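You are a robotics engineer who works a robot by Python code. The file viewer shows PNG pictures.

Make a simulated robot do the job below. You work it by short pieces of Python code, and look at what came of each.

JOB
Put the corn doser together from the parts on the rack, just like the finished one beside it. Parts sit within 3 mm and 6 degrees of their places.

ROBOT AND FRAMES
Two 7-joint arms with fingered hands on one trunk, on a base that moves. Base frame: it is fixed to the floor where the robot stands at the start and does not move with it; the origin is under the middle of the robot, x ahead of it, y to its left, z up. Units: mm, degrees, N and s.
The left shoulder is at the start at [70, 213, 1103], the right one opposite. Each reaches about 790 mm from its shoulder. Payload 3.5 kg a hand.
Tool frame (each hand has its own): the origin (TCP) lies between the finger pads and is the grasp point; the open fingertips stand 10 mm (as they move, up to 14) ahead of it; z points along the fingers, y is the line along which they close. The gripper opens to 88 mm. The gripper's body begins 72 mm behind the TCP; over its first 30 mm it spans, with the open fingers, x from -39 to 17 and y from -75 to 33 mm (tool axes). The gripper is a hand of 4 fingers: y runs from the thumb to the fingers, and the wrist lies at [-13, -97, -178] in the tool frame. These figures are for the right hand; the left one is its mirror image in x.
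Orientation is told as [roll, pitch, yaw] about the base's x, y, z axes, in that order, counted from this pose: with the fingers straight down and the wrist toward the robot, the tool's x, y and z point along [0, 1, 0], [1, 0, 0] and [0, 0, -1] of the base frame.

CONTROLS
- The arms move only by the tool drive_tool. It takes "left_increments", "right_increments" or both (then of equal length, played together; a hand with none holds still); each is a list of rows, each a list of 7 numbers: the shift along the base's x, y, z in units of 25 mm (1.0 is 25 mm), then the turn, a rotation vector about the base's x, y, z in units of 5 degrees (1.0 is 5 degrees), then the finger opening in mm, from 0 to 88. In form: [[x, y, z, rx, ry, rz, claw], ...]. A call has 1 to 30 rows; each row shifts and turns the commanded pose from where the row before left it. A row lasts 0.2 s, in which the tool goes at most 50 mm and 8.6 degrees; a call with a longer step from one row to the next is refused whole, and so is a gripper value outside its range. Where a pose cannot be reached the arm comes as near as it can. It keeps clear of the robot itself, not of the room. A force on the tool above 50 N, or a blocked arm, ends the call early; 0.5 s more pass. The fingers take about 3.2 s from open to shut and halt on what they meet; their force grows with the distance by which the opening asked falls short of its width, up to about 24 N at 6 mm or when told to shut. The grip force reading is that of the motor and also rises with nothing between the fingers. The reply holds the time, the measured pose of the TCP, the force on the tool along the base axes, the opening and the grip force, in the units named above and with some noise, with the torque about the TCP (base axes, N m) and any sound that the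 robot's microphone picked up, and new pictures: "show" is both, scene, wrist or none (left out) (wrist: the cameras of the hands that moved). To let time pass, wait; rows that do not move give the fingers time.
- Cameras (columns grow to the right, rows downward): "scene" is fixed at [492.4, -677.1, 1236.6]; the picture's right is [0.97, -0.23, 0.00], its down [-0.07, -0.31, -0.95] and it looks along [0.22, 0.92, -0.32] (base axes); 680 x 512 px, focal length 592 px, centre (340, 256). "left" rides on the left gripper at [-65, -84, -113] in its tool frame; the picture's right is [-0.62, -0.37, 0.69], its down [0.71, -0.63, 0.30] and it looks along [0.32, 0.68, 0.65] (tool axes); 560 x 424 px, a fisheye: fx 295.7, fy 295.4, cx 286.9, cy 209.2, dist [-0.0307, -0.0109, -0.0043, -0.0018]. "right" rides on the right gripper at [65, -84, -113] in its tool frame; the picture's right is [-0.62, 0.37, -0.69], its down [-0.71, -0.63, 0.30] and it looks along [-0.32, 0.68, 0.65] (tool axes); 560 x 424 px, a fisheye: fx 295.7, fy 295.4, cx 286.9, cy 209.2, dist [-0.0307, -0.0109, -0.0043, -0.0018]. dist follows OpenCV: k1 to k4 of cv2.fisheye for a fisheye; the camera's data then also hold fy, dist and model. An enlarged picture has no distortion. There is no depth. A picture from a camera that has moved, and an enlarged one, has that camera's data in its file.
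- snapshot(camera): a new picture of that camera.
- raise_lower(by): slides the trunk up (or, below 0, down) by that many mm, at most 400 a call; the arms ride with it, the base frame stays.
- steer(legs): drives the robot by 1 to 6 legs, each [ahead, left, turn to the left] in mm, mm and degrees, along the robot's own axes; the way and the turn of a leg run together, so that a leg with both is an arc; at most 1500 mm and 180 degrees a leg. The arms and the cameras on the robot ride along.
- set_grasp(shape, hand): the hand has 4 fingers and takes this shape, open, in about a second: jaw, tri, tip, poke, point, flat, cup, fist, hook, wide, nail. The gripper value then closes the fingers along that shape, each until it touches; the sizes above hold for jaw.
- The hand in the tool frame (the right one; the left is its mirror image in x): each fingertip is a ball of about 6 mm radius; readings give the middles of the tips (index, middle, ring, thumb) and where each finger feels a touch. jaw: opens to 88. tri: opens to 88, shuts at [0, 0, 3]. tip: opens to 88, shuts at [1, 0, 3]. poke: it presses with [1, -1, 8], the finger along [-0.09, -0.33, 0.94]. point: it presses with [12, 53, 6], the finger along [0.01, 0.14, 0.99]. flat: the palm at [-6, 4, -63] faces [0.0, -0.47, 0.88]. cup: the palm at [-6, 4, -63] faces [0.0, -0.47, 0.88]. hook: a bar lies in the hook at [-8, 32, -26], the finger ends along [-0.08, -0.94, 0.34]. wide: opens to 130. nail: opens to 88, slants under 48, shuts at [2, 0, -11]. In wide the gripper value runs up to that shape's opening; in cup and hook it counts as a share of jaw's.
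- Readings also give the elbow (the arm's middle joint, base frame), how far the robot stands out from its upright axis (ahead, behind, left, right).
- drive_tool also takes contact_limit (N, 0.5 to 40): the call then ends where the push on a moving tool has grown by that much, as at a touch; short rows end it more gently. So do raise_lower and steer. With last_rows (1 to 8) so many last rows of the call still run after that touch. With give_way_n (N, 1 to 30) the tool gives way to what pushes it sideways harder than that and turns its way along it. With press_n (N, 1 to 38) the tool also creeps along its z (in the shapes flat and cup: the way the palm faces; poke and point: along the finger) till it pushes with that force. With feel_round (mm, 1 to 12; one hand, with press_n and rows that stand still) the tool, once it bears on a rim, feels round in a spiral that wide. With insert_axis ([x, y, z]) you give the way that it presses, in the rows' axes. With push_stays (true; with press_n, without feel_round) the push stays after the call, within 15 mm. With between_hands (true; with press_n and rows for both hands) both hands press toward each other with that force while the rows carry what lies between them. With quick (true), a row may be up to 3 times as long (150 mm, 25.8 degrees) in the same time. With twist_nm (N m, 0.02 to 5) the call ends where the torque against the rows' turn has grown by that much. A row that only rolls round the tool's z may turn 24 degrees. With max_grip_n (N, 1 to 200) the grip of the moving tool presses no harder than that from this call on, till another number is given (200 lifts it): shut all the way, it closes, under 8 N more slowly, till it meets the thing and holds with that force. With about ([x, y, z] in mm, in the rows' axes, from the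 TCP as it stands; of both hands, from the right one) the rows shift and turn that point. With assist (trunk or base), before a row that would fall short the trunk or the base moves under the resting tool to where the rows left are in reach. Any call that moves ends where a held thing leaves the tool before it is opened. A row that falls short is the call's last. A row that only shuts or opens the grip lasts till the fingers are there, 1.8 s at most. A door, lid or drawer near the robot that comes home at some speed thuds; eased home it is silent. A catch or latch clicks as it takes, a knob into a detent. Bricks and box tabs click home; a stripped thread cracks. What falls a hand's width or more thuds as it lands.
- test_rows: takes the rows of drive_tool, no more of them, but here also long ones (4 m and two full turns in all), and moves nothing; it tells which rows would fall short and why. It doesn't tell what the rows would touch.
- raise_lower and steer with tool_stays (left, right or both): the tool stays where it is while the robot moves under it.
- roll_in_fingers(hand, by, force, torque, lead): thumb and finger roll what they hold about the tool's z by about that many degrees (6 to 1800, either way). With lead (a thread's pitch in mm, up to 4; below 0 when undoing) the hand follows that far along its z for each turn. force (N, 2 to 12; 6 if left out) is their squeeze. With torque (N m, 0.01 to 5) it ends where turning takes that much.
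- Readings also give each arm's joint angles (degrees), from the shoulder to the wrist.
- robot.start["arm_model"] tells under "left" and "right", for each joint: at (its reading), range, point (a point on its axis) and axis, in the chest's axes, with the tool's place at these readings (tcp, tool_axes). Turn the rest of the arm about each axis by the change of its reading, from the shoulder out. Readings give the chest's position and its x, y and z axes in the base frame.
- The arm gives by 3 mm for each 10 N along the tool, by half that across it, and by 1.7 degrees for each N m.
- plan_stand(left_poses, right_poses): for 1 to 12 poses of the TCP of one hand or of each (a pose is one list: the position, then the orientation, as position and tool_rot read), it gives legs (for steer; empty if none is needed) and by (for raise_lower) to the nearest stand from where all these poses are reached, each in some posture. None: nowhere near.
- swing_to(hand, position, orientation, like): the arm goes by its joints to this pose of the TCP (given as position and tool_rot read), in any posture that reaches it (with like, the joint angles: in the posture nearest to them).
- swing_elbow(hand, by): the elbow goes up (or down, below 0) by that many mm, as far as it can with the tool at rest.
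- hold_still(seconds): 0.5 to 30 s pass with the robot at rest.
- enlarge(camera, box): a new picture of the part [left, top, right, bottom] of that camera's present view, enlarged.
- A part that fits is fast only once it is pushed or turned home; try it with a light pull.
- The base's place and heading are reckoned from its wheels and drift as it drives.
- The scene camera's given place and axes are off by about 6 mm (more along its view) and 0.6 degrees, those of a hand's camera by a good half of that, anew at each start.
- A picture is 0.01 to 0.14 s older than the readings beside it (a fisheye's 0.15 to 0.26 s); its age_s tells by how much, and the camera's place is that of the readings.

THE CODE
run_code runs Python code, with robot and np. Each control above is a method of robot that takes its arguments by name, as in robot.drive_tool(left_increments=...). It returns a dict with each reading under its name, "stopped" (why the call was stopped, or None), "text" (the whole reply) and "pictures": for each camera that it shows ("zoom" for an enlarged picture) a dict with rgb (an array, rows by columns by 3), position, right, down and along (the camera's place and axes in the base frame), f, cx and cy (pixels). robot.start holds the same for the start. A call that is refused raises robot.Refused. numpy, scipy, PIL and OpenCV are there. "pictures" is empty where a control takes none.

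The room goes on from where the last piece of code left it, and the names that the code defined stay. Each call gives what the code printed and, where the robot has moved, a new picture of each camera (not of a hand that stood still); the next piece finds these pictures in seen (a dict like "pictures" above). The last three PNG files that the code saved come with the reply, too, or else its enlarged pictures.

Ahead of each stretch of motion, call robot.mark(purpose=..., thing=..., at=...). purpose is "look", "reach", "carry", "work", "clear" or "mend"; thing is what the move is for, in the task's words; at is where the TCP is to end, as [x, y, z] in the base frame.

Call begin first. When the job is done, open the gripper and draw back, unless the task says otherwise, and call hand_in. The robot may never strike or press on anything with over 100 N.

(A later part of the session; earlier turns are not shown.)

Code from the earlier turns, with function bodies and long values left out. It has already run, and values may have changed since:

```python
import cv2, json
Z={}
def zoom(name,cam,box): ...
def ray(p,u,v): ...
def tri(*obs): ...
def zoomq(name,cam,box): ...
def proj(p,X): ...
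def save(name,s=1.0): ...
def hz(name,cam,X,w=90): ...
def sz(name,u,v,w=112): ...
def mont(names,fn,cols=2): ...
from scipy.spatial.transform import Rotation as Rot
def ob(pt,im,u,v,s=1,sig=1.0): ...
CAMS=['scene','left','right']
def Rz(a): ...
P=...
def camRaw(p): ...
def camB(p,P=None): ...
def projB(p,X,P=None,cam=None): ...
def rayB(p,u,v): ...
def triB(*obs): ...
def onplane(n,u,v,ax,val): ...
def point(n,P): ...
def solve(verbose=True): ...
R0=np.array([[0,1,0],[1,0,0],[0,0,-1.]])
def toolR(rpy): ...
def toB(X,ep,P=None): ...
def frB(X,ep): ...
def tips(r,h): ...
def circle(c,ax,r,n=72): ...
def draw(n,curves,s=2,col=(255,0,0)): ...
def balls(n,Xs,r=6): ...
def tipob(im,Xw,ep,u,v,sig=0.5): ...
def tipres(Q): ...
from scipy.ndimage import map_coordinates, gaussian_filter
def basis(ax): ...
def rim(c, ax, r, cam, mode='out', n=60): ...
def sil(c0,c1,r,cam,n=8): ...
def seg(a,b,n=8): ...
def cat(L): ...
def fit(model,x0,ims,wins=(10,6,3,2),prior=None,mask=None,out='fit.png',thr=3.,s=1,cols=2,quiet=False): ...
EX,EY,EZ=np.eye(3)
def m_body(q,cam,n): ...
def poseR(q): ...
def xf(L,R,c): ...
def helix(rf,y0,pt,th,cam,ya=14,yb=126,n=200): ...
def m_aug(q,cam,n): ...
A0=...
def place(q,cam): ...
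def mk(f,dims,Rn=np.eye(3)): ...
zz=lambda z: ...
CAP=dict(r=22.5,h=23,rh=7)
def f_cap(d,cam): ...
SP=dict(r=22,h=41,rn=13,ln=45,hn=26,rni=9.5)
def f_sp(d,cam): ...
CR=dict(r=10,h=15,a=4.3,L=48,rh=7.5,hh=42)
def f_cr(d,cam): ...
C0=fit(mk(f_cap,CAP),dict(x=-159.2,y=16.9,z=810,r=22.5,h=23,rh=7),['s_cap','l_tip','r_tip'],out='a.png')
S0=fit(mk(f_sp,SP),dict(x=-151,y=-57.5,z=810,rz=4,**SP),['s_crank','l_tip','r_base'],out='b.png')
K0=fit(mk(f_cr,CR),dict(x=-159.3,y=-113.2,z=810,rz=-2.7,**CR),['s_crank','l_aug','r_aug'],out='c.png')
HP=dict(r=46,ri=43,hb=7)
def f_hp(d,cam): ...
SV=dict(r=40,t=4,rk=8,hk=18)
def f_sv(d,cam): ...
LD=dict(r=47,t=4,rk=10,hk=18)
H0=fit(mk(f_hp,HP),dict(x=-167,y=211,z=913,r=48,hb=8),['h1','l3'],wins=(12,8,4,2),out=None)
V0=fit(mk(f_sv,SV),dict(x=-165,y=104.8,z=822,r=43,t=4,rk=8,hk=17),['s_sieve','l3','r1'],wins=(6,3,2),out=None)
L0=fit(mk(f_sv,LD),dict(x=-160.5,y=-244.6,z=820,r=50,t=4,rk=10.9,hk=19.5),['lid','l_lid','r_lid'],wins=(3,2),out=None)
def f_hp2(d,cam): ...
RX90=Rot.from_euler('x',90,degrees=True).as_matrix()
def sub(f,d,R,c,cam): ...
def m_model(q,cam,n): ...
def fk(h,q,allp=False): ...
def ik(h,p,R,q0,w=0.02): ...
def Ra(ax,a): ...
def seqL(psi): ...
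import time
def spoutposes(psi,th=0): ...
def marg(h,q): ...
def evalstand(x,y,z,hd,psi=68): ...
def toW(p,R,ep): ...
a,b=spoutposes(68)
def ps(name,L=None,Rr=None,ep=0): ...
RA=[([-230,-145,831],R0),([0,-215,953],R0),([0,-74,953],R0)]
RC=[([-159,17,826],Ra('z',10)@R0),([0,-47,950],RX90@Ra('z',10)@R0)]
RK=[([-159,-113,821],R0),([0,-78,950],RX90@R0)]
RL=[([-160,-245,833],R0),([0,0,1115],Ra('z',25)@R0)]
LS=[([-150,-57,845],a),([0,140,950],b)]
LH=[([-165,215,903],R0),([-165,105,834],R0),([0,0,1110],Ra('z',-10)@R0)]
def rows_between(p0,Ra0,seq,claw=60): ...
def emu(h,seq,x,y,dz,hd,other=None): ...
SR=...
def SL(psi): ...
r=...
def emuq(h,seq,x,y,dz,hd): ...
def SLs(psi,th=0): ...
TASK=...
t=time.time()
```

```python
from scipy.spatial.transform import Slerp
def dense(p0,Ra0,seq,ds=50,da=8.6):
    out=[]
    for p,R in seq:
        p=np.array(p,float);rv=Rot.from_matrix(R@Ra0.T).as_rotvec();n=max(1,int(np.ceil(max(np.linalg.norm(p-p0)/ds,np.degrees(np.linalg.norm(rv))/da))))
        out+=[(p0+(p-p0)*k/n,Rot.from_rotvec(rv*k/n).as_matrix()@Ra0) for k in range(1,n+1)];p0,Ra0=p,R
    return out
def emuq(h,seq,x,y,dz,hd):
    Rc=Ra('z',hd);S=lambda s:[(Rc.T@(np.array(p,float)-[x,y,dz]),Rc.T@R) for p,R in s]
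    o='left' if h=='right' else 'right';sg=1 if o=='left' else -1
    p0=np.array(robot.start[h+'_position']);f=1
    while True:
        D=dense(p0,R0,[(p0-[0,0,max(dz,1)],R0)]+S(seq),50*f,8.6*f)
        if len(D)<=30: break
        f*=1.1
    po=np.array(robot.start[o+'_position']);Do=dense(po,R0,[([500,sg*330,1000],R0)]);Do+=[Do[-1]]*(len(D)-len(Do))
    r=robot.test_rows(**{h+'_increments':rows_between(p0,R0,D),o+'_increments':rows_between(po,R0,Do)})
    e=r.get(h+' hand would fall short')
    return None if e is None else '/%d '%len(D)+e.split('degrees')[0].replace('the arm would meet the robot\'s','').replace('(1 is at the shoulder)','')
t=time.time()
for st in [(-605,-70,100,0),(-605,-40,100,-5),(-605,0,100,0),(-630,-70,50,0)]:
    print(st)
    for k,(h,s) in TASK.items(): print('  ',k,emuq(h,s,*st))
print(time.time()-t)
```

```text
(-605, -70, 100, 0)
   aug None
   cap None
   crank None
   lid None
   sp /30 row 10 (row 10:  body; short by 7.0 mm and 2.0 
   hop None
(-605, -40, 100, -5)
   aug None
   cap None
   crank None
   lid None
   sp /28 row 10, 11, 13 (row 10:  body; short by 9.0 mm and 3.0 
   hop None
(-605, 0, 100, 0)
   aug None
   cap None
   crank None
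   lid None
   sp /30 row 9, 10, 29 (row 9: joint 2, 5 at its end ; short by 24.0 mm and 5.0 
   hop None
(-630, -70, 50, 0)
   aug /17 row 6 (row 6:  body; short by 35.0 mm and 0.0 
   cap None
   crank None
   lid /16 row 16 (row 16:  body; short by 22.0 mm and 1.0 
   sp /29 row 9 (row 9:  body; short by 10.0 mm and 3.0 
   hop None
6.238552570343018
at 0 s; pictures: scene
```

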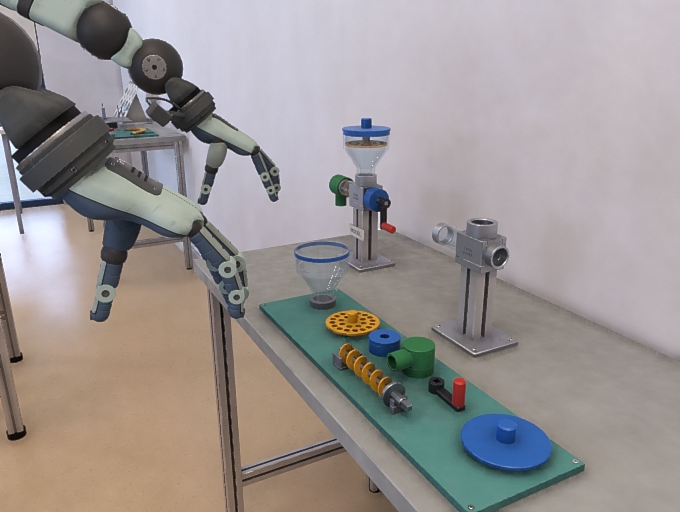

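```python
t=time.time()
for st in [(-595,-110,100,0),(-595,-85,100,-5),(-585,-100,100,-5),(-585,-70,100,-10),(-580,-120,110,0)]:
    print(st)
    for k,(h,s) in TASK.items():
        if k!='sp':
            e=emuq(h,s,*st)
            if e: print('  ',k,e)
    for psi,th in [(58,0),(68,0),(68,8),(78,8)]: print('   sp',psi,th,emuq('left',SLs(psi,th),*st))
print(time.time()-t)
```

```text
(-595, -110, 100, 0)
   aug /19 row 7 (row 7:  body; short by 47.0 mm and 0.0 
   cap /27 row 6 (row 6:  body; short by 11.0 mm and 0.0 
   lid /18 row 18 (row 18:  body; short by 42.0 mm and 3.0 
   sp 58 0 /30 row 29 (row 29:  body; short by 3.0 mm and 1.0 
   sp 68 0 None
   sp 68 8 None
   sp 78 8 None
(-595, -85, 100, -5)
   aug /19 row 7 (row 7:  body; short by 11.0 mm and 0.0 
   cap /28 row 10 (row 10:  body; short by 8.0 mm and 0.0 
   lid /18 row 18 (row 18:  body; short by 40.0 mm and 3.0 
   sp 58 0 /30 row 29 (row 29: the arm can't take that pose from this posture; short by 14.0 mm and 7.0 
   sp 68 0 None
   sp 68 8 None
   sp 78 8 None
(-585, -100, 100, -5)
   aug /19 row 6 (row 6:  body; short by 20.0 mm and 0.0 
   cap /28 row 7 (row 7:  body; short by 10.0 mm and 0.0 
   lid /18 row 18 (row 18:  body; short by 42.0 mm and 3.0 
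   sp 58 0 /30 row 29 (row 29: the arm can't take that pose from this posture; short by 14.0 mm and 7.0 
   sp 68 0 None
   sp 68 8 None
   sp 78 8 None
(-585, -70, 100, -10)
   aug /19 row 7 (row 7:  body; short by 13.0 mm and 0.0 
   cap /28 row 8 (row 8:  body; short by 35.0 mm and 1.0 
   lid /18 row 17 (row 17:  body; short by 21.0 mm and 1.0 
   sp 58 0 None
   sp 68 0 None
   sp 68 8 None
   sp 78 8 None
(-580, -120, 110, 0)
   aug /20 row 7 (row 7:  body; short by 36.0 mm and 0.0 
   cap /29 row 11 (row 11:  body; short by 43.0 mm and 0.0 
   lid /19 row 19 (row 19:  body; short by 21.0 mm and 1.0 
   sp 58 0 None
   sp 68 0 None
   sp 68 8 None
   sp 78 8 None
10.497023105621338
at 0 s; pictures: scene
```

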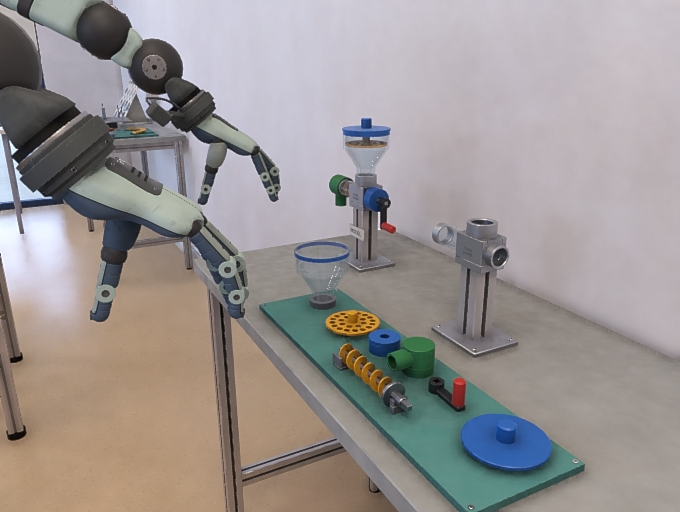

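```python
def show(r,hs=('left','right'),ep=None):
    ep=EP if ep is None else ep
    print('t',r.get('clock'),'stopped:',r['stopped'])
    for h in hs:
        if h+'_position' not in r: continue
        Rb=Rz(P['B%d'%ep][2]).T
        print(' ',h,'B',toB(r[h+'_position'],ep),'rot',np.degrees(Rot.from_matrix(Rb@toolR(r[h+'_tool_rot'])@R0.T).as_rotvec()),'F',Rb@r[h+'_wrist_force'],'M',Rb@r[h+'_moment'],'w',r[h+'_gripper_width'],'g',r[h+'_grip_force'],'q',np.round(r[h+'_joint angles']).astype(int))
        print('    tips',r[h+'_fingertips'])
    ex={k:v for k,v in r.items() if k not in robot.start}
    if ex: print('  extra',ex)
    print('  chest',r.get('chest position'),'base',r.get('robot x, y, heading'))
EP=0
robot.mark(purpose='reach',thing='auger',at=[float(v) for v in frB([-230,-145,831],0)])
r=robot.raise_lower(by=100,tool_stays='both');show(r)
d=frB([-725,-80,0],0)[:2];th=11.8
leg=(Rz(-th/2)[:2,:2]@d)/np.sinc(np.radians(th)/2/np.pi)
print(leg)
r=robot.steer(legs=[[float(leg[0]),float(leg[1]),th]],tool_stays='left');show(r)
print(toB(r['chest position'],0),r['chest axes'])
```

```text
t 2.2 stopped: None
  left B [-333.82  135.6  1040.8 ] rot [  0.01   0.1  -14.84] F [-0.77 -0.94 -0.3 ] M [-0.   -0.01 -0.02] w 87.9 g 0.0 q [148   4  11 111  12   0   0]
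    tips [[-4.7, 48.2, 2.0], [9.2, 50.1, 3.3], [23.2, 50.4, -0.3], [0.8, -49.8, 1.0]]
  right B [-512.81 -226.44 1051.1 ] rot [ -0.07   0.21 -14.94] F [-0.41  0.42 -0.8 ] M [ 0.01  0.01 -0.04] w 87.9 g 0.1 q [156 -18 -22 130 -28   8   0]
    tips [[5.0, 48.8, 1.8], [-9.1, 50.4, 2.9], [-22.7, 50.1, -0.6], [0.0, -50.4, 1.0]]
  chest [4.0, -0.2, 1201.5] base [-1.9, 2.8, -0.3]
[ 209.13 -161.08]
t 7.8 stopped: None
  left B [-328.14  131.3  1041.9 ] rot [  0.21   0.07 -15.34] F [-0.05 -0.19 -0.2 ] M [ 0.02 -0.01  0.02] w 87.9 g 0.1 q [167  18  -2 142   5  12 -22]
    tips [[-4.7, 48.2, 2.0], [9.2, 50.1, 3.3], [23.2, 50.4, -0.3], [0.8, -49.8, 1.0]]
  right B [-315.   -318.56 1053.1 ] rot [ 0.    0.1  -5.64] F [-0.15 -0.58 -0.6 ] M [-0.02  0.01 -0.01] w 87.9 g 0.0 q [158 -12 -17 130 -21   8  -2]
    tips [[5.0, 48.8, 1.8], [-9.1, 50.4, 2.9], [-22.7, 50.1, -0.6], [0.0, -50.4, 1.0]]
  extra {'cut short': 'leg 1'}
  chest [187.3, -116.0, 1203.3] base [184.9, -114.3, 9.3]
[-754.89  -48.82 1203.3 ] [[0.987, 0.1606, -0.0024], [-0.1606, 0.987, 0.0003], [0.0024, 0.0001, 1.0]]
at 8 s; pictures: scene, right, left
```

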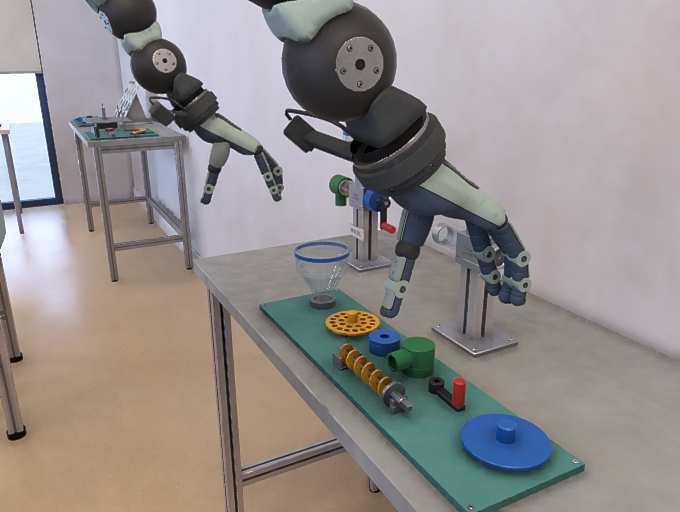

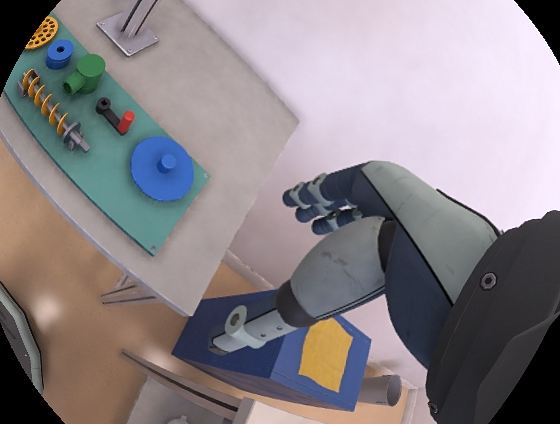

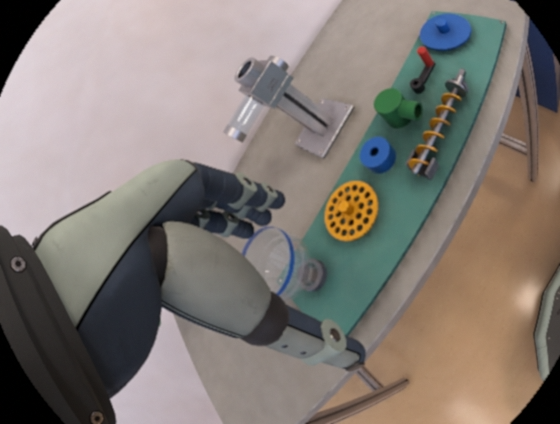

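```python
x,y,hd=r['robot x, y, heading']
d=Rz(-hd)[:2,:2]@(frB([-592,-86,0],0)[:2]-[x,y]);th=11.8-hd
leg=(Rz(-th/2)[:2,:2]@d);print(leg,th)
r=robot.steer(legs=[[float(leg[0]),float(leg[1]),float(th)]]);show(r);last=r
print(toB(r['chest position'],0))
```

```text
[167.27 -27.01] 2.5
t 10.0 stopped: None
  left B [-170.05  114.56 1042.1 ] rot [  0.21   0.08 -12.64] F [ 0.17 -0.15 -0.5 ] M [ 0.02 -0.01  0.  ] w 87.9 g 0.0 q [167  18  -2 142   5  12 -22]
    tips [[-4.7, 48.2, 2.0], [9.2, 50.1, 3.3], [23.2, 50.4, -0.3], [0.8, -49.8, 1.0]]
  right B [-135.87 -335.91 1051.9 ] rot [ 0.01  0.2  -2.94] F [ 0.87 -0.23 -1.  ] M [-0.01 -0.02  0.01] w 87.9 g 0.1 q [158 -12 -17 130 -21   8  -2]
    tips [[5.0, 48.8, 1.8], [-9.1, 50.4, 2.9], [-22.7, 50.1, -0.6], [0.0, -50.4, 1.0]]
  chest [357.9, -110.4, 1201.7] base [355.6, -109.0, 11.9]
[-588.55  -87.09 1201.7 ]
at 10 s; pictures: scene, right, left
```

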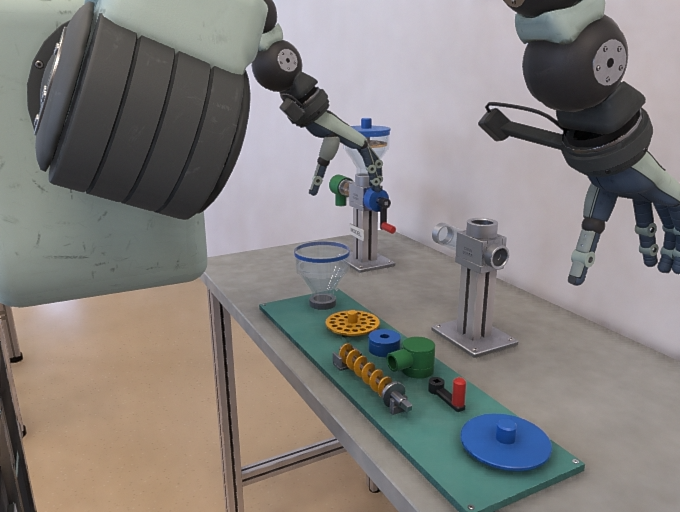

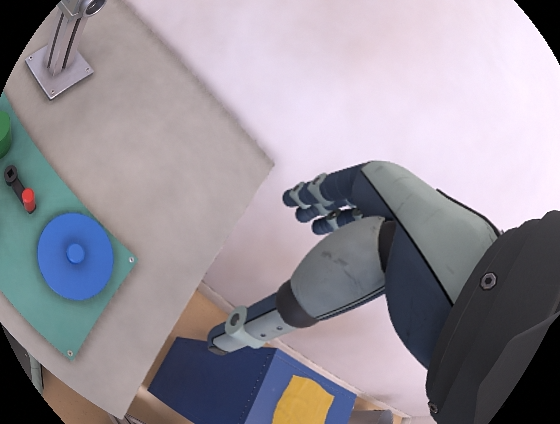

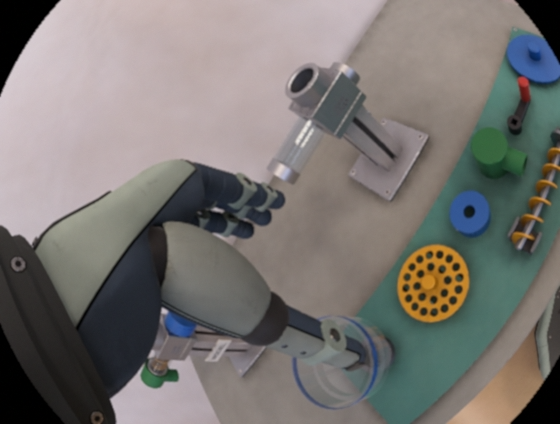

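```python
EP=1;P['B1']=P['B0']+np.array([8.,-4,0])
ST=[1]
def zoomq(name,cam,box):
    p=robot.enlarge(camera=cam,box=[float(b) for b in box])['pictures']['zoom']
    p.update(cam=cam,ep=EP,st='scene0' if cam=='scene' else cam+str(ST[0]));Z[name]=p;return p
def snap(cam):
    p=robot.snapshot(camera=cam)['pictures'][cam];p.update(cam=cam,ep=EP,st='scene0' if cam=='scene' else cam+str(ST[0]));Z['cur_'+cam]=p;return p
def zB(name,cam,X,w=90,p=None):
    p=p or snap(cam);u,v=projB(p,np.array(X,float))[0]
    if cam=='scene': return sz(name,u,v,w if w!=90 else 112)
    u=np.clip(u,w/2,560-w/2);v=np.clip(v,w/2,424-w/2)
    return zoomq(name,cam,[round(u-w/2),round(v-w/2),round(u+w/2),round(v+w/2)])
from scipy import ndimage as ndi
def findscrew(p,X,rad_mm):
    q=projB(p,X)[0];J=np.stack([projB(p,X+EX)[0]-q,projB(p,X+EY)[0]-q],1)
    g=np.arange(-rad_mm-5,rad_mm+5.01,.1);gx,gy=np.meshgrid(g,g)
    uv=projB(p,X+np.stack([gx.ravel(),gy.ravel(),0*gx.ravel()],1))-.5
    I=map_coordinates(p['rgb'].astype(float)[...,0],[uv[:,1],uv[:,0]],order=1,mode='nearest').reshape(gx.shape)
    k=np.arange(-2.6,2.61,.1);rr=np.hypot(*np.meshgrid(k,k));a=(rr<1.2)*1.;b=((rr>1.7)&(rr<2.5))*1.
    S=cv2.filter2D(I,-1,b/b.sum()-a/a.sum());S[np.hypot(gx,gy)>rad_mm]=-99
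    i,j=np.unravel_index(S.argmax(),S.shape);sc=S[i,j]
    d=np.hypot(gx-gx[i,j],gy-gy[i,j]);thr=(np.median(I[d<1.1])+np.median(I[(d>1.7)&(d<2.5)]))/2
    m=ndi.binary_fill_holes((I<thr)&(d<1.9));c=np.array([gx[m].mean(),gy[m].mean(),0]) if m.any() else np.zeros(3)
    if m.any():
        hull=cv2.convexHull(np.argwhere(m)[:,::-1].astype(np.int32));mm=cv2.moments(hull)
        if mm['m00']>0: c=np.array([g[0]+.1*mm['m10']/mm['m00'],g[0]+.1*mm['m01']/mm['m00'],0])
    return projB(p,X+c)[0],sc,c
LM=['FL','FR','BL','BR','rFL','rFR','rBL','rBR']
def landmarks(cams,rad=4,skip=(),fn='lm.png'):
    T=[];new=[]
    for cam in cams:
        p=snap(cam)
        for n in LM:
            if (cam,n) in skip: continue
            X=point(n,P);u,v=projB(p,X)[0]
            if not(8<u<552 and 8<v<416) or np.hypot(u-287,v-209)>305: continue
            nm='%s%d_%s'%(cam,ST[0],n);z=zB(nm,cam,X,56,p);q,sc,c=findscrew(z,X,rad)
            print(cam,n,'score %.0f'%sc,c[:2],end=' | ')
            if sc>45: new.append((n,nm,q[0],q[1],1.5))
            im=cv2.getRectSubPix(z['rgb'],(160,160),(float(q[0]-.5),float(q[1]-.5))).copy();cv2.drawMarker(im,(80,80),(255,0,0) if sc>45 else (255,255,0),0,6);cv2.putText(im,cam[0]+n,(2,14),0,.5,(255,255,0));T.append(im)
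    print()
    if T and fn: mont(T,fn,7)
    return new
new=landmarks(['left','right'],rad=10)
```

```text
left FL score 100 [-3.91  2.95] | left FR score 102 [-3.88  2.14] | left BL score 99 [-3.5   2.72] | left BR score 106 [-3.46  1.93] | left rBL score 15 [-1.57 -1.71] | left rBR score 44 [-5.21 -0.1 ] | right FL score 119 [-5.57  5.65] | right FR score 83 [-5.74  5.41] | right BL score 38 [ 3.31 -6.48] | right BR score 107 [-5.88  5.27] | right rFR score 60 [-6.17  5.38] | right rBR score 85 [-6.02  5.08] |
at 10 s; pictures: lm.png
```

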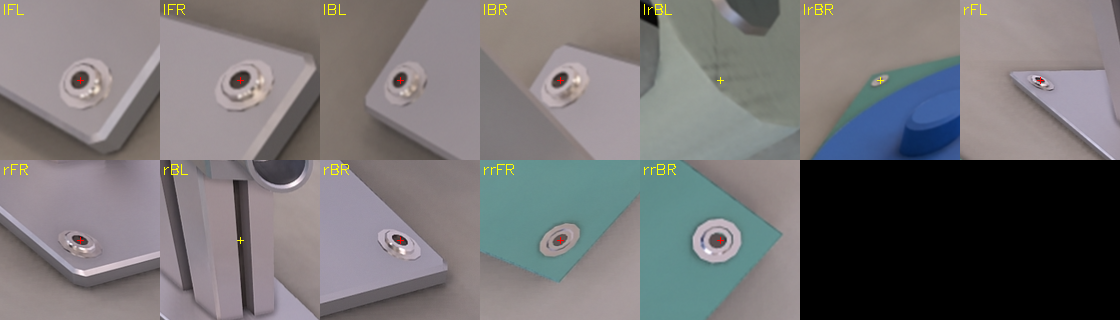

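```python
I3=np.eye(3)
BODY0=dict(x=0.1,z=949.9,ym=-44.05,rm=17.9,ri=14.0,ye=100.4,re=17.92,tx=0.1,ty=0.15,zt=994.2,rt=22.9,rti=16.2,zi=992.4)
def s_screws(cam): return [rim(point(n,P),EZ,1.45,cam,'in',16) for n in LM[:4]]
def s_rack(n): return lambda cam:[rim(point(n,P)-[0,0,.6],EZ,4.0,cam,'in',24)]
def s_ring(cam): 
    c=np.array([-164.96,214.81,0]);return [rim(c+zz(821.68),EZ,23.94,cam,'out'),rim(c+zz(810.14),-EZ,23.94,cam,'wall')]
STATIC={'body':(lambda cam:m_body(BODY0,cam,''),[0,20,965],90),
 'plate':(s_screws,[0,0,810],70),
 'cap':(lambda cam:mk(f_cap,CAP)(C0,cam,''),[-159,17,822],35),
 'spout':(lambda cam:mk(f_sp,SP)(S0,cam,''),[-158,-57,832],45),
 'crank':(lambda cam:mk(f_cr,CR)(K0,cam,''),[-160,-135,825],42),
 'sieve':(lambda cam:mk(f_sv,SV)(V0,cam,''),[-165,105,822],50),
 'lid':(lambda cam:mk(f_sv,LD)(L0,cam,''),[-160,-245,820],56),
 'hopper':(lambda cam:mk(f_hp,HP)(H0,cam,''),[-165,215,910],55),
 'ring':(s_ring,[-165,215,816],32),
 'rFR':(s_rack('rFR'),point('rFR',P),15),'rBR':(s_rack('rBR'),point('rBR',P),15),'rFL':(s_rack('rFL'),point('rFL',P),15),'rBL':(s_rack('rBL'),point('rBL',P),15)}
def zobj(name,cam,c,rad,p=None):
    p=p or snap(cam);R,t=camB(p);d=np.linalg.norm(np.array(c)-t)
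    w=2*np.arctan(rad/d)*p['f']*1.15
    w=np.clip(w,56,300) if cam!='scene' else np.clip(w*1.33,100,400)
    return zB(name,cam,c,float(w)+.01,p)
LOC=[]
def locate(cam,names,wins=(14,8,4,2),out=None,keep=True):
    st=cam+str(ST[0]);p=snap(cam);ims={}
    for n in names:
        f,c,rad=STATIC[n];u,v=projB(p,np.array(c,float))[0]
        if not(5<u<555 and 5<v<419) or np.hypot(u-287,v-209)>310: continue
        zobj(st+'_'+n,cam,c,rad,p);ims[st+'_'+n]=f
    Rc,tc=camB(p)
    def T(q): return Rot.from_rotvec(np.radians([q['a'],q['b'],q['c']])).as_matrix(),np.array([q['x'],q['y'],q['z']])
    def m(q,c,n):
        R,t=T(q);return xf(ims[n](tc),R,tc+t-R@tc)
    q=fit(m,dict(x=0,y=0,z=0,a=0,b=0,c=0),list(ims),wins=wins,prior=dict(x=2,y=2,z=2,a=.3,b=.3,c=.3),out=out,s=.6,cols=4)
    R,t=T(q);Rn=R.T@Rc;tn=tc-R.T@t
    # store as station correction
    B=P['B%d'%EP];Rw=Rz(B[2])@Rn;tw=frB(tn,EP);R_,t_=camRaw(p)
    mfull=np.r_[R_.T@(tw-t_),np.degrees(Rot.from_matrix(R_.T@Rw).as_rotvec())]
    P['s_'+st]=mfull-P['m_'+cam]
    LOC[:]=[l for l in LOC if l['st']!=st]
    if keep: LOC.append(dict(st=st,cam=cam,ep=EP,R=R_,t=t_,Rb=Rn,tb=tn,pts=np.array([STATIC[n][1] for n in names if st+'_'+n in ims],float)))
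    print(st,'station corr (cam axes)',P['s_'+st],'in B',Rn@P['s_'+st][:3],Rn@P['s_'+st][3:])
P['B1']=P['B1']+np.r_[Rz(14.84)[:2,:2]@[-4.8,3.9],0]
locate('left',['body','plate','cap','spout','crank','sieve','lid'],wins=(20,14,8,4,2),out='a.png')
locate('right',['body','plate','crank','lid','rFR','rBR'],wins=(20,14,8,4,2),out='b.png')
```

```text
x=-1.19(0.17) y=1.08(0.11) z=1.16(0.13) a=-0.22(0.02) b=-0.14(0.03) c=-0.20(0.01) med 0.24
left1 station corr (cam axes) [ 0.78 -1.09  1.46 -0.32 -0.04  0.06] in B [ 1.19 -1.06 -1.17] [0.22 0.14 0.2 ]
x=-0.22(0.50) y=-0.22(0.41) z=0.18(0.23) a=0.24(0.07) b=0.22(0.08) c=-0.10(0.02) med 0.27
right1 station corr (cam axes) [-0.19 -0.24  0.19  0.13  0.28 -0.15] in B [ 0.22  0.21 -0.18] [-0.24 -0.22  0.1 ]
at 10 s; pictures: a.png, b.png
```

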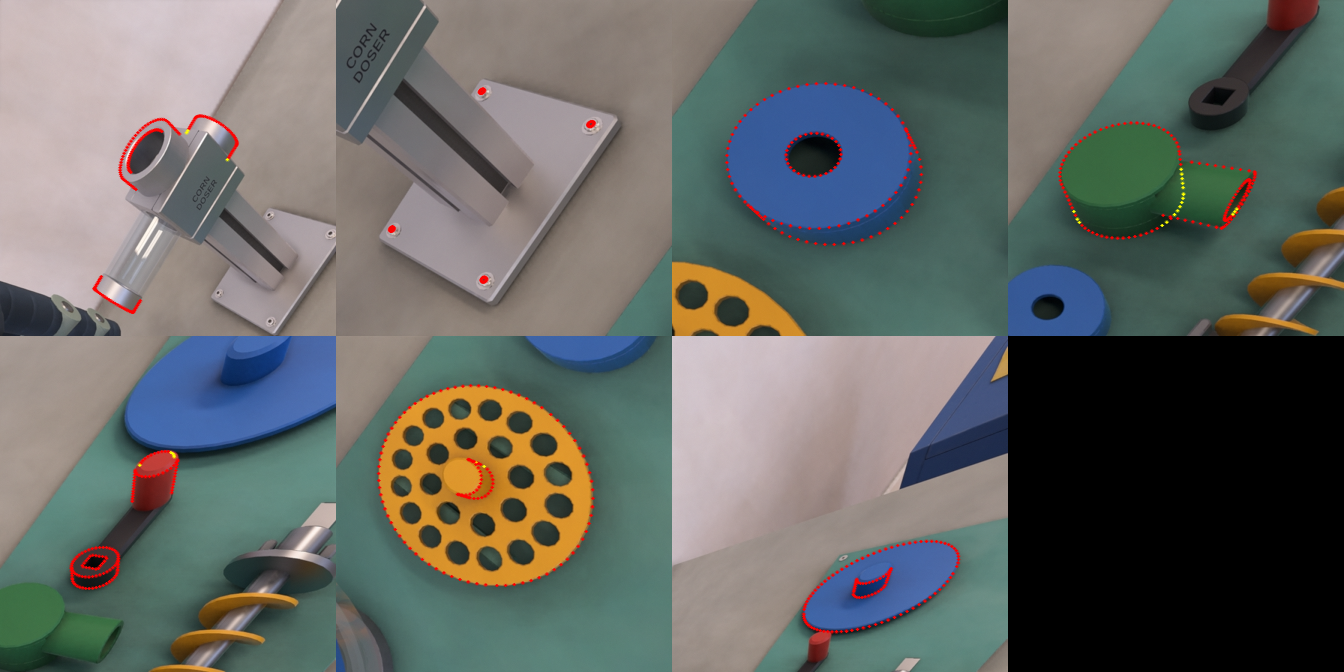

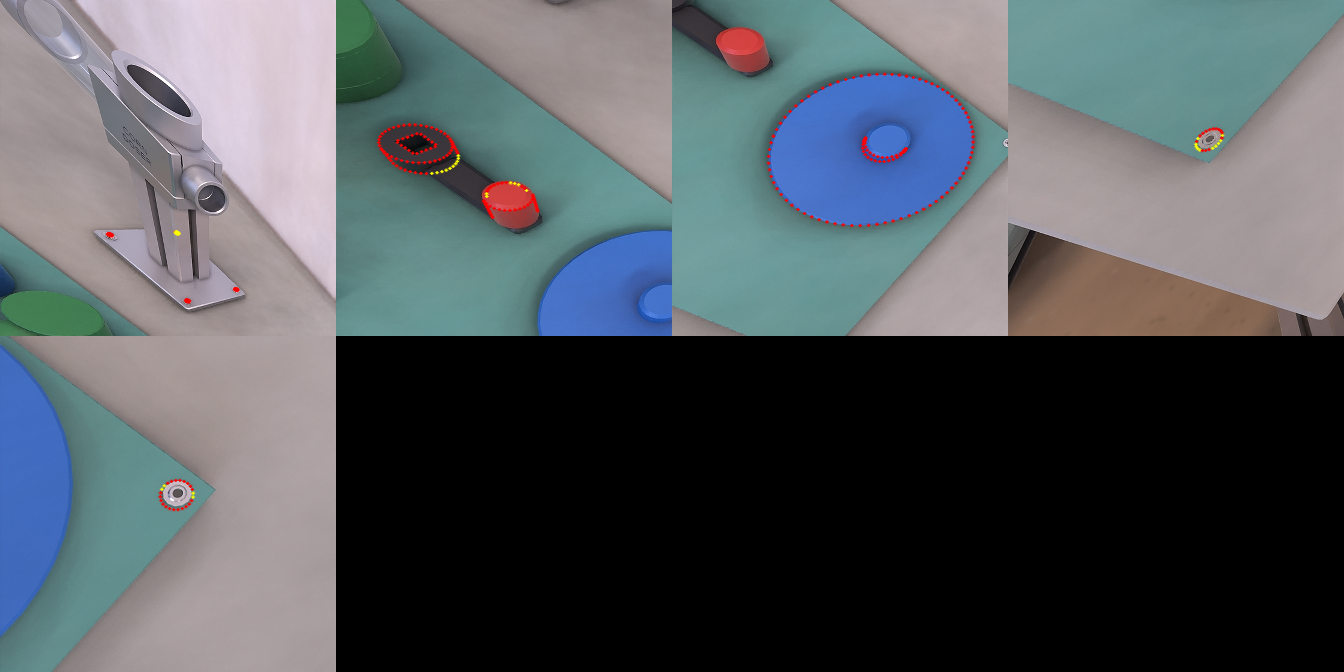

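```python
MOUNT={}
for h in('left','right'):
    Rt=toolR(robot.start[h+'_tool_rot']);Rc,tc=camRaw(robot.start['pictures'][h]);a=(Rt.T@Rc,Rt.T@(tc-robot.start[h+'_position']))
    Rt=toolR(last[h+'_tool_rot']);Rc,tc=camRaw(snap(h));b=(Rt.T@Rc,Rt.T@(tc-last[h+'_position']))
    print(h,a[1],b[1],np.degrees(Rot.from_matrix(a[0]@b[0].T).as_rotvec()));MOUNT[h]=[a,b]
def mount(h): return Rot.from_matrix([m[0] for m in MOUNT[h]]).mean().as_matrix(),np.mean([m[1] for m in MOUNT[h]],0)
def tcp_rep(h):
    Rc,tc=camRaw(snap(h));Rm,tm=mount(h);Rt=Rc@Rm.T;return toB(tc-Rt@tm,EP),Rz(P['B%d'%EP][2]).T@Rt
def tcp_vis(h):
    Rc,tc=camB(snap(h));m=P['m_'+h];Rr=Rc@Rot.from_rotvec(np.radians(m[3:])).as_matrix().T;tr=tc-Rr@m[:3]
    Rm,tm=mount(h);Rt=Rr@Rm.T;return tr-Rt@tm,Rt
def rv(R): return np.degrees(Rot.from_matrix(R).as_rotvec())
def RV(v): return Rot.from_rotvec(np.radians(v)).as_matrix()
def smooth(p0,Rs,seq,n=None,ds=40,da=7.5,c0=None,c1=None,blend=True,ease=True):
    # rounded path through the waypoints; returns poses per row
    pts=[np.array(p0,float)]+[np.array(s[0],float) for s in seq];rots=[Rs]+[s[1] for s in seq]
    L=np.cumsum([0]+[max(np.linalg.norm(pts[i+1]-pts[i])/ds,np.linalg.norm(rv(rots[i+1]@rots[i].T))/da,1e-3) for i in range(len(seq))])
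    n=n or int(np.ceil(L[-1]))+(3 if ease else 0)
    w=np.ones(n)
    if ease and n>=4: w[0]=w[-1]=.3;w[1]=w[-2]=.7
    s=np.cumsum(w)/w.sum()*L[-1];s[-1]=L[-1];sl=Slerp(L,Rot.from_matrix(rots))
    return [(np.array([np.interp(x,L,[p[k] for p in pts]) for k in range(3)]),sl(x).as_matrix()) for x in s]
def mkrows(p0,Rs,poses,claw):
    Rb=Rz(P['B%d'%EP][2]);rows=[];claw=np.broadcast_to(claw,len(poses))
    for (p,R),c in zip(poses,claw):
        rows.append([*map(float,Rb@(p-p0)/25),*map(float,Rb@rv(R@Rs.T)/5),float(c)]);p0,Rs=p,R
    return rows
def plan(cur,seq,claw,**kw): return mkrows(*cur,smooth(*cur,seq,**kw),claw)
def test(**kw):
    r=robot.test_rows(**{k+'_increments':v for k,v in kw.items()});e={k:v for k,v in r.items() if 'short' in k};print('test',{k:len(v) for k,v in kw.items()},e or 'ok');return not e
def go(left=None,right=None,**kw):
    global last
    a={}
    if left is not None: a['left_increments']=left
    if right is not None: a['right_increments']=right
    r=robot.drive_tool(**a,**kw);last=r;ST[0]+=1;show(r,[k.split('_')[0] for k in a]);return r
def mark(purpose,thing,at): robot.mark(purpose=purpose,thing=thing,at=[round(float(v),1) for v in frB(at,EP)])
for h in('left','right'): a=tcp_rep(h);b=tcp_vis(h);print(h,a[0],rv(a[1]@R0.T),b[0],rv(b[1]@R0.T))
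cR=tcp_vis('right');cL=tcp_vis('left')
mark('reach','auger',[-230,-145,831])
r=robot.set_grasp(shape='tri',hand='right');show(r,['right']);last=r
rr=plan(cR,[([-228,-150,885],R0),([-230,-145.5,856],R0)],30);rl=plan(cL,[([-190,190,1035],Ra('z',-40)@R0)],88,n=len(rr))
test(right=rr,left=rl)
test(right=plan(cR,[([-228,-150,885],R0),([-230,-145.5,829],R0),([-230,-145.5,880],R0),([0,-220,953],R0),([0,-70,953],R0)],30))
```

```text
left [ -65.8   -84.1  -113.35] [ -66.82  -84.44 -113.49] [-0.04  0.13 -0.04]
right [  63.46  -84.01 -113.26] [  64.93  -83.49 -112.21] [-0.13  0.09 -0.04]
left [-172.3   115.96 1042.06] [  0.15   0.11 -12.66] [-171.53  115.62 1040.84] [  0.35   0.27 -12.46]
right [-137.64 -333.29 1051.33] [-0.04  0.27 -2.96] [-136.86 -333.42 1051.75] [-0.28  0.04 -2.86]
t 10.9 stopped: None
  right B [-138.46 -333.72 1052.  ] rot [ 0.    0.1  -2.94] F [-0.06 -0.61  0.1 ] M [-0.04  0.01 -0.01] w 86.4 g 0.1 q [158 -12 -17 130 -21   8  -2]
    tips [[6.7, 49.2, 1.6], [-6.0, 49.6, 2.7], [-20.7, -6.1, -42.8], [0.0, -50.4, 1.0]]
  chest [357.6, -110.0, 1203.3] base [355.5, -109.0, 11.9]
test {'right': 11, 'left': 11} ok
test {'right': 23} ok
at 11 s; pictures: scene
```

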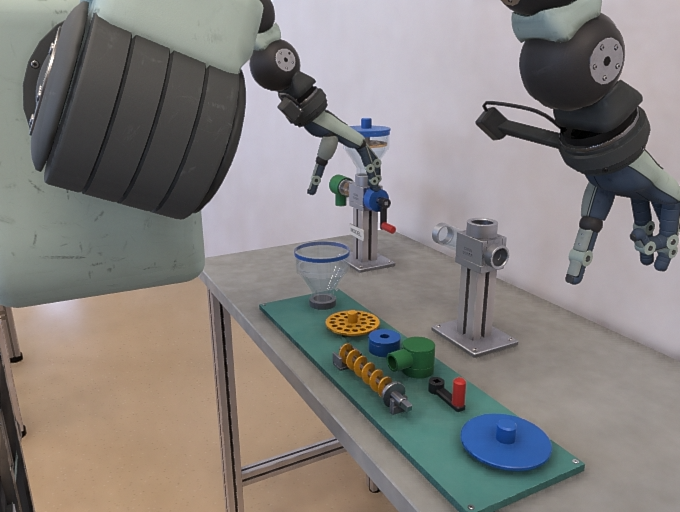

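```python
_go=go
def go(left=None,right=None,**kw):
    r=_go(left,right,**kw)
    for h in('left','right'):
        Rt=toolR(r[h+'_tool_rot']);Rc,tc=camRaw(snap(h));MOUNT[h].append((Rt.T@Rc,Rt.T@(tc-r[h+'_position'])))
    return r
RG=Ra('z',-4)@R0
rr=plan(cR,[([-226,-156,890],RG),([-230,-147,858],RG)],30);rl=plan(cL,[([-190,190,1035],Ra('z',-40)@R0)],88,n=len(rr))
r=go(rl,rr)
STATIC['auger']=(lambda cam:m_aug(A0,cam,''),[-230,-105,828],55)
locate('left',['body','plate','cap','spout','crank','sieve','lid'],wins=(20,14,8,4,2),out='a.png')
locate('right',['plate','spout','crank','lid','auger'],wins=(20,14,8,4,2),out='b.png')
for h in('left','right'): a=tcp_rep(h);b=tcp_vis(h);print(h,a[0],rv(a[1]@R0.T),b[0],rv(b[1]@R0.T),MOUNT[h][-1][1])
```

```text
t 15.7 stopped: None
  left B [-191.72  190.4  1038.4 ] rot [ -0.33  -0.31 -40.04] F [-0.24 -0.14 -0.3 ] M [-0.02  0.01  0.  ] w 87.9 g 0.0 q [169  25 -31 133 -22 -12 -68]
    tips [[-4.7, 48.2, 2.0], [9.2, 50.1, 3.3], [23.2, 50.4, -0.3], [0.8, -49.8, 1.0]]
  right B [-232.49 -145.88  857.1 ] rot [ 0.1   0.1  -4.04] F [-0.68 -0.23  0.1 ] M [ 0.01  0.03 -0.02] w 30.6 g 0.0 q [109 -14  44 128  68  38  52]
    tips [[7.4, 20.6, 2.9], [-6.3, 21.4, 3.1], [-21.2, -5.4, -46.8], [0.1, -21.2, 3.1]]
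  extra {"left joints allow a turn about the tool's z of": [150.0, -30.0], "right joints allow a turn about the tool's z of": [190.0, -10.0]}
  chest [357.1, -108.1, 1202.0] base [355.5, -109.0, 11.9]
x=0.03(0.13) y=-0.57(0.10) z=0.34(0.17) a=-0.14(0.02) b=-0.01(0.03) c=-0.11(0.01) med 0.24
left2 station corr (cam axes) [ 0.12  0.65  0.08 -0.17 -0.03  0.03] in B [-0.03  0.58 -0.34] [0.14 0.01 0.11]
x=1.32(0.07) y=1.39(0.09) z=-0.05(0.11) a=0.02(0.03) b=0.05(0.03) c=-0.09(0.02) med 0.24
right2 station corr (cam axes) [ 0.5   1.81 -0.39  0.09  0.02 -0.06] in B [-1.32 -1.4   0.06] [-0.02 -0.05  0.09]
left [-192.41  189.6  1037.4 ] [ -0.35  -0.27 -40.04] [-192.46  190.63 1037.05] [ -0.22  -0.21 -39.93] [ -67.79  -84.21 -112.05]
right [-231.9  -145.47  858.28] [ 0.07  0.09 -4.04] [-233.02 -146.77  858.42] [ 0.05  0.05 -3.94] [  64.95  -82.93 -114.44]
at 16 s; pictures: scene, right, left, a.png, b.png
```

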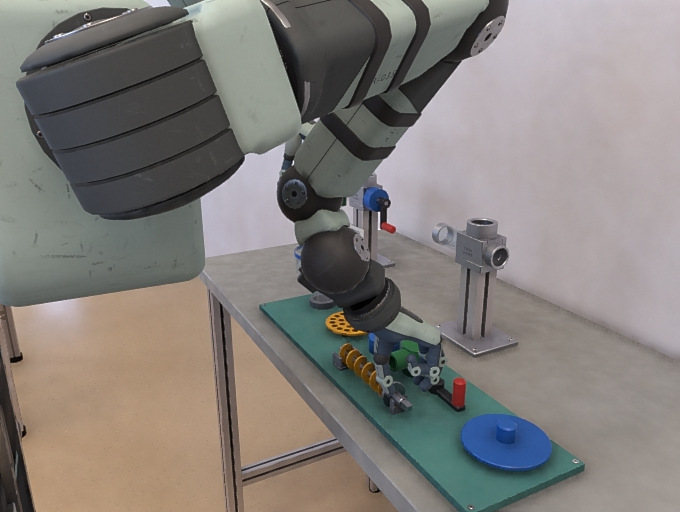

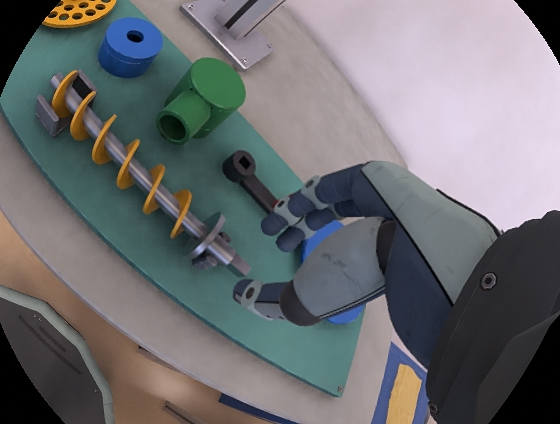

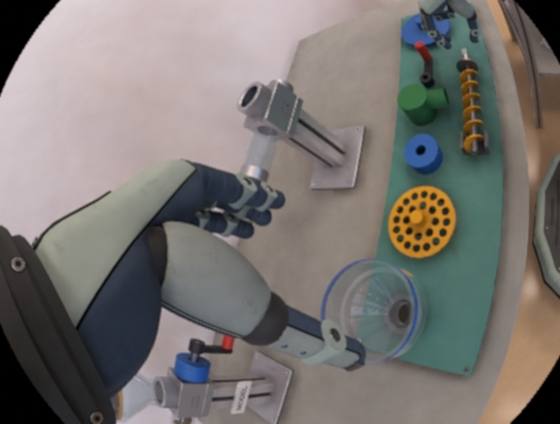

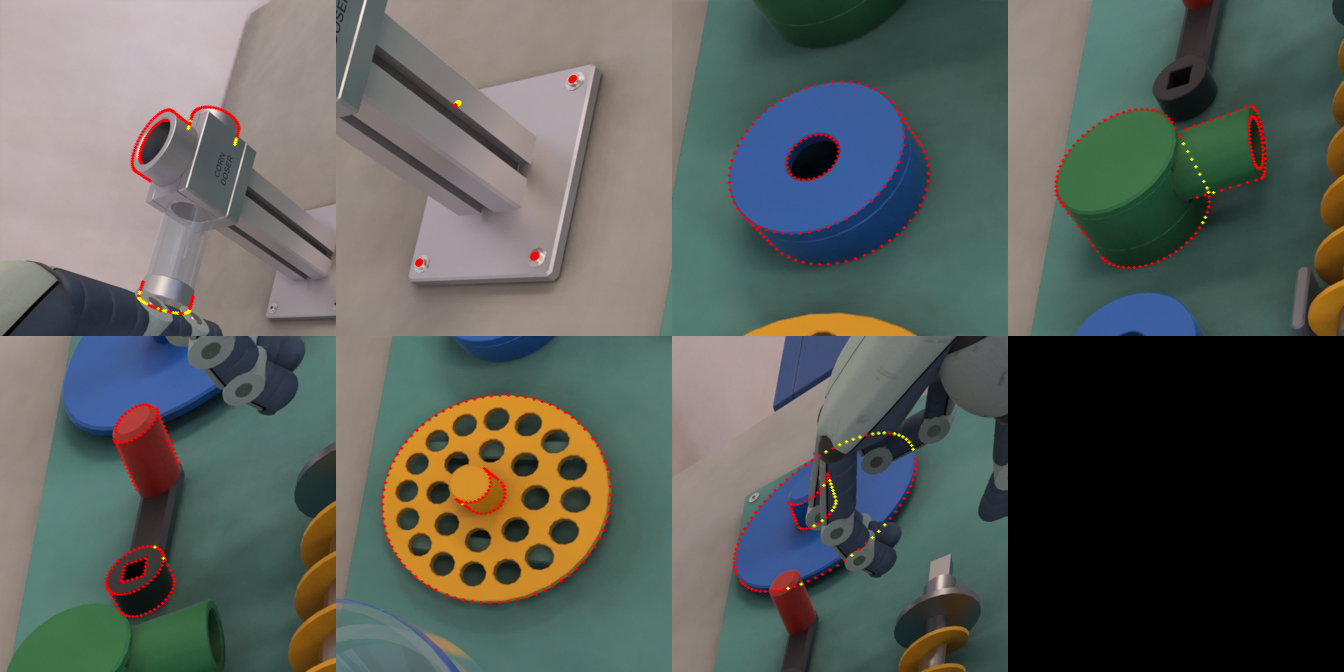

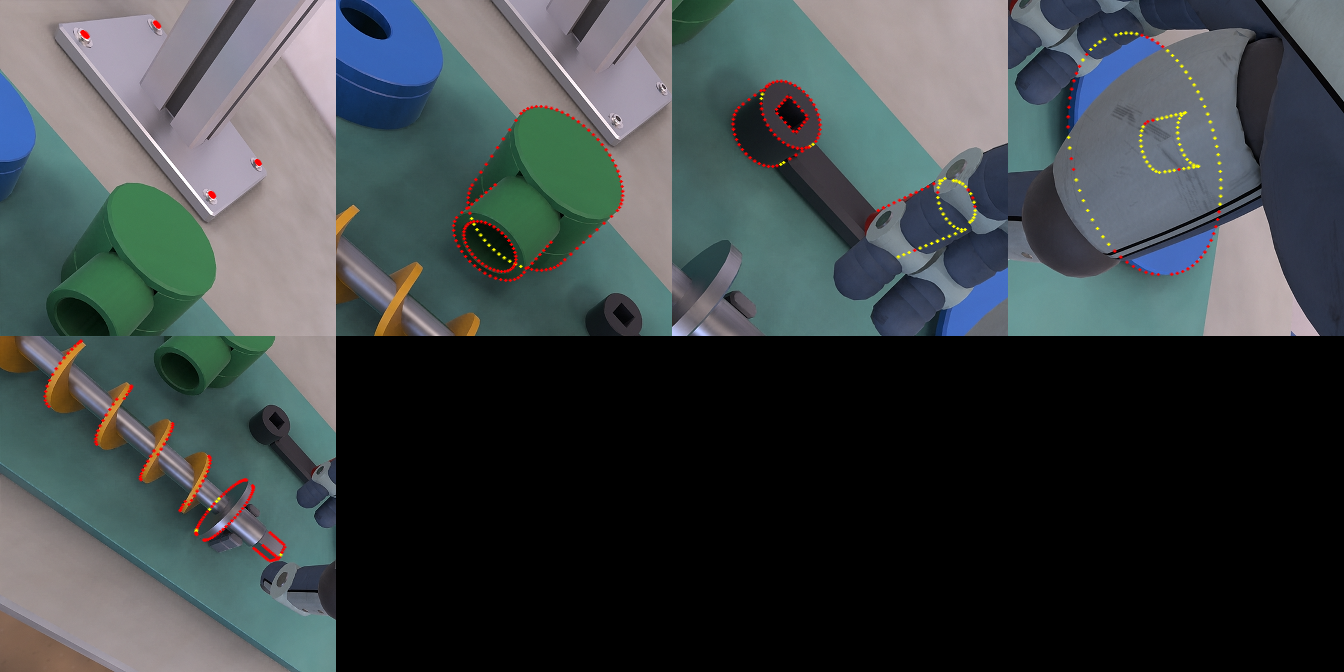

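```python
def tipsB(h,cur=None):
    p,R=cur or tcp_vis(h);return p+np.array(last[h+'_fingertips'])@R.T
T=tipsB('right');print(T)
for c in CAMS: zobj('t_'+c,c,[-231,-143,846],34)
mont([draw('t_'+c,balls('t_'+c,T[[0,1,3]]),1) for c in CAMS],'a.png')
def m_tips(q,cam,n):
    L=[]
    for i,X in enumerate(T[[0,1,3]]):
        X=X+[q['x'],q['y'],q['z']];l=rim(X,cam-X,q['rt'] if i==2 else q['r'],cam,'all',36)
        L.append((l[0],l[1],((l[0]-X)@TZ)>1.0))
    return L
TZ=-EZ
fit(m_tips,dict(x=0,y=0,z=0,r=6,rt=6.5),['t_'+c for c in CAMS],wins=(10,6,3),out='b.png')
```

```text
[[-211.96 -140.8   855.51]
 [-212.1  -154.52  855.29]
 [-239.82 -167.6   905.2 ]
 [-254.16 -145.21  855.34]]
x=0.24(0.07) y=0.32(0.07) z=-1.29(0.18) r=4.82(0.12) rt=6.32(0.10) med 0.92
at 16 s; pictures: a.png, b.png
```

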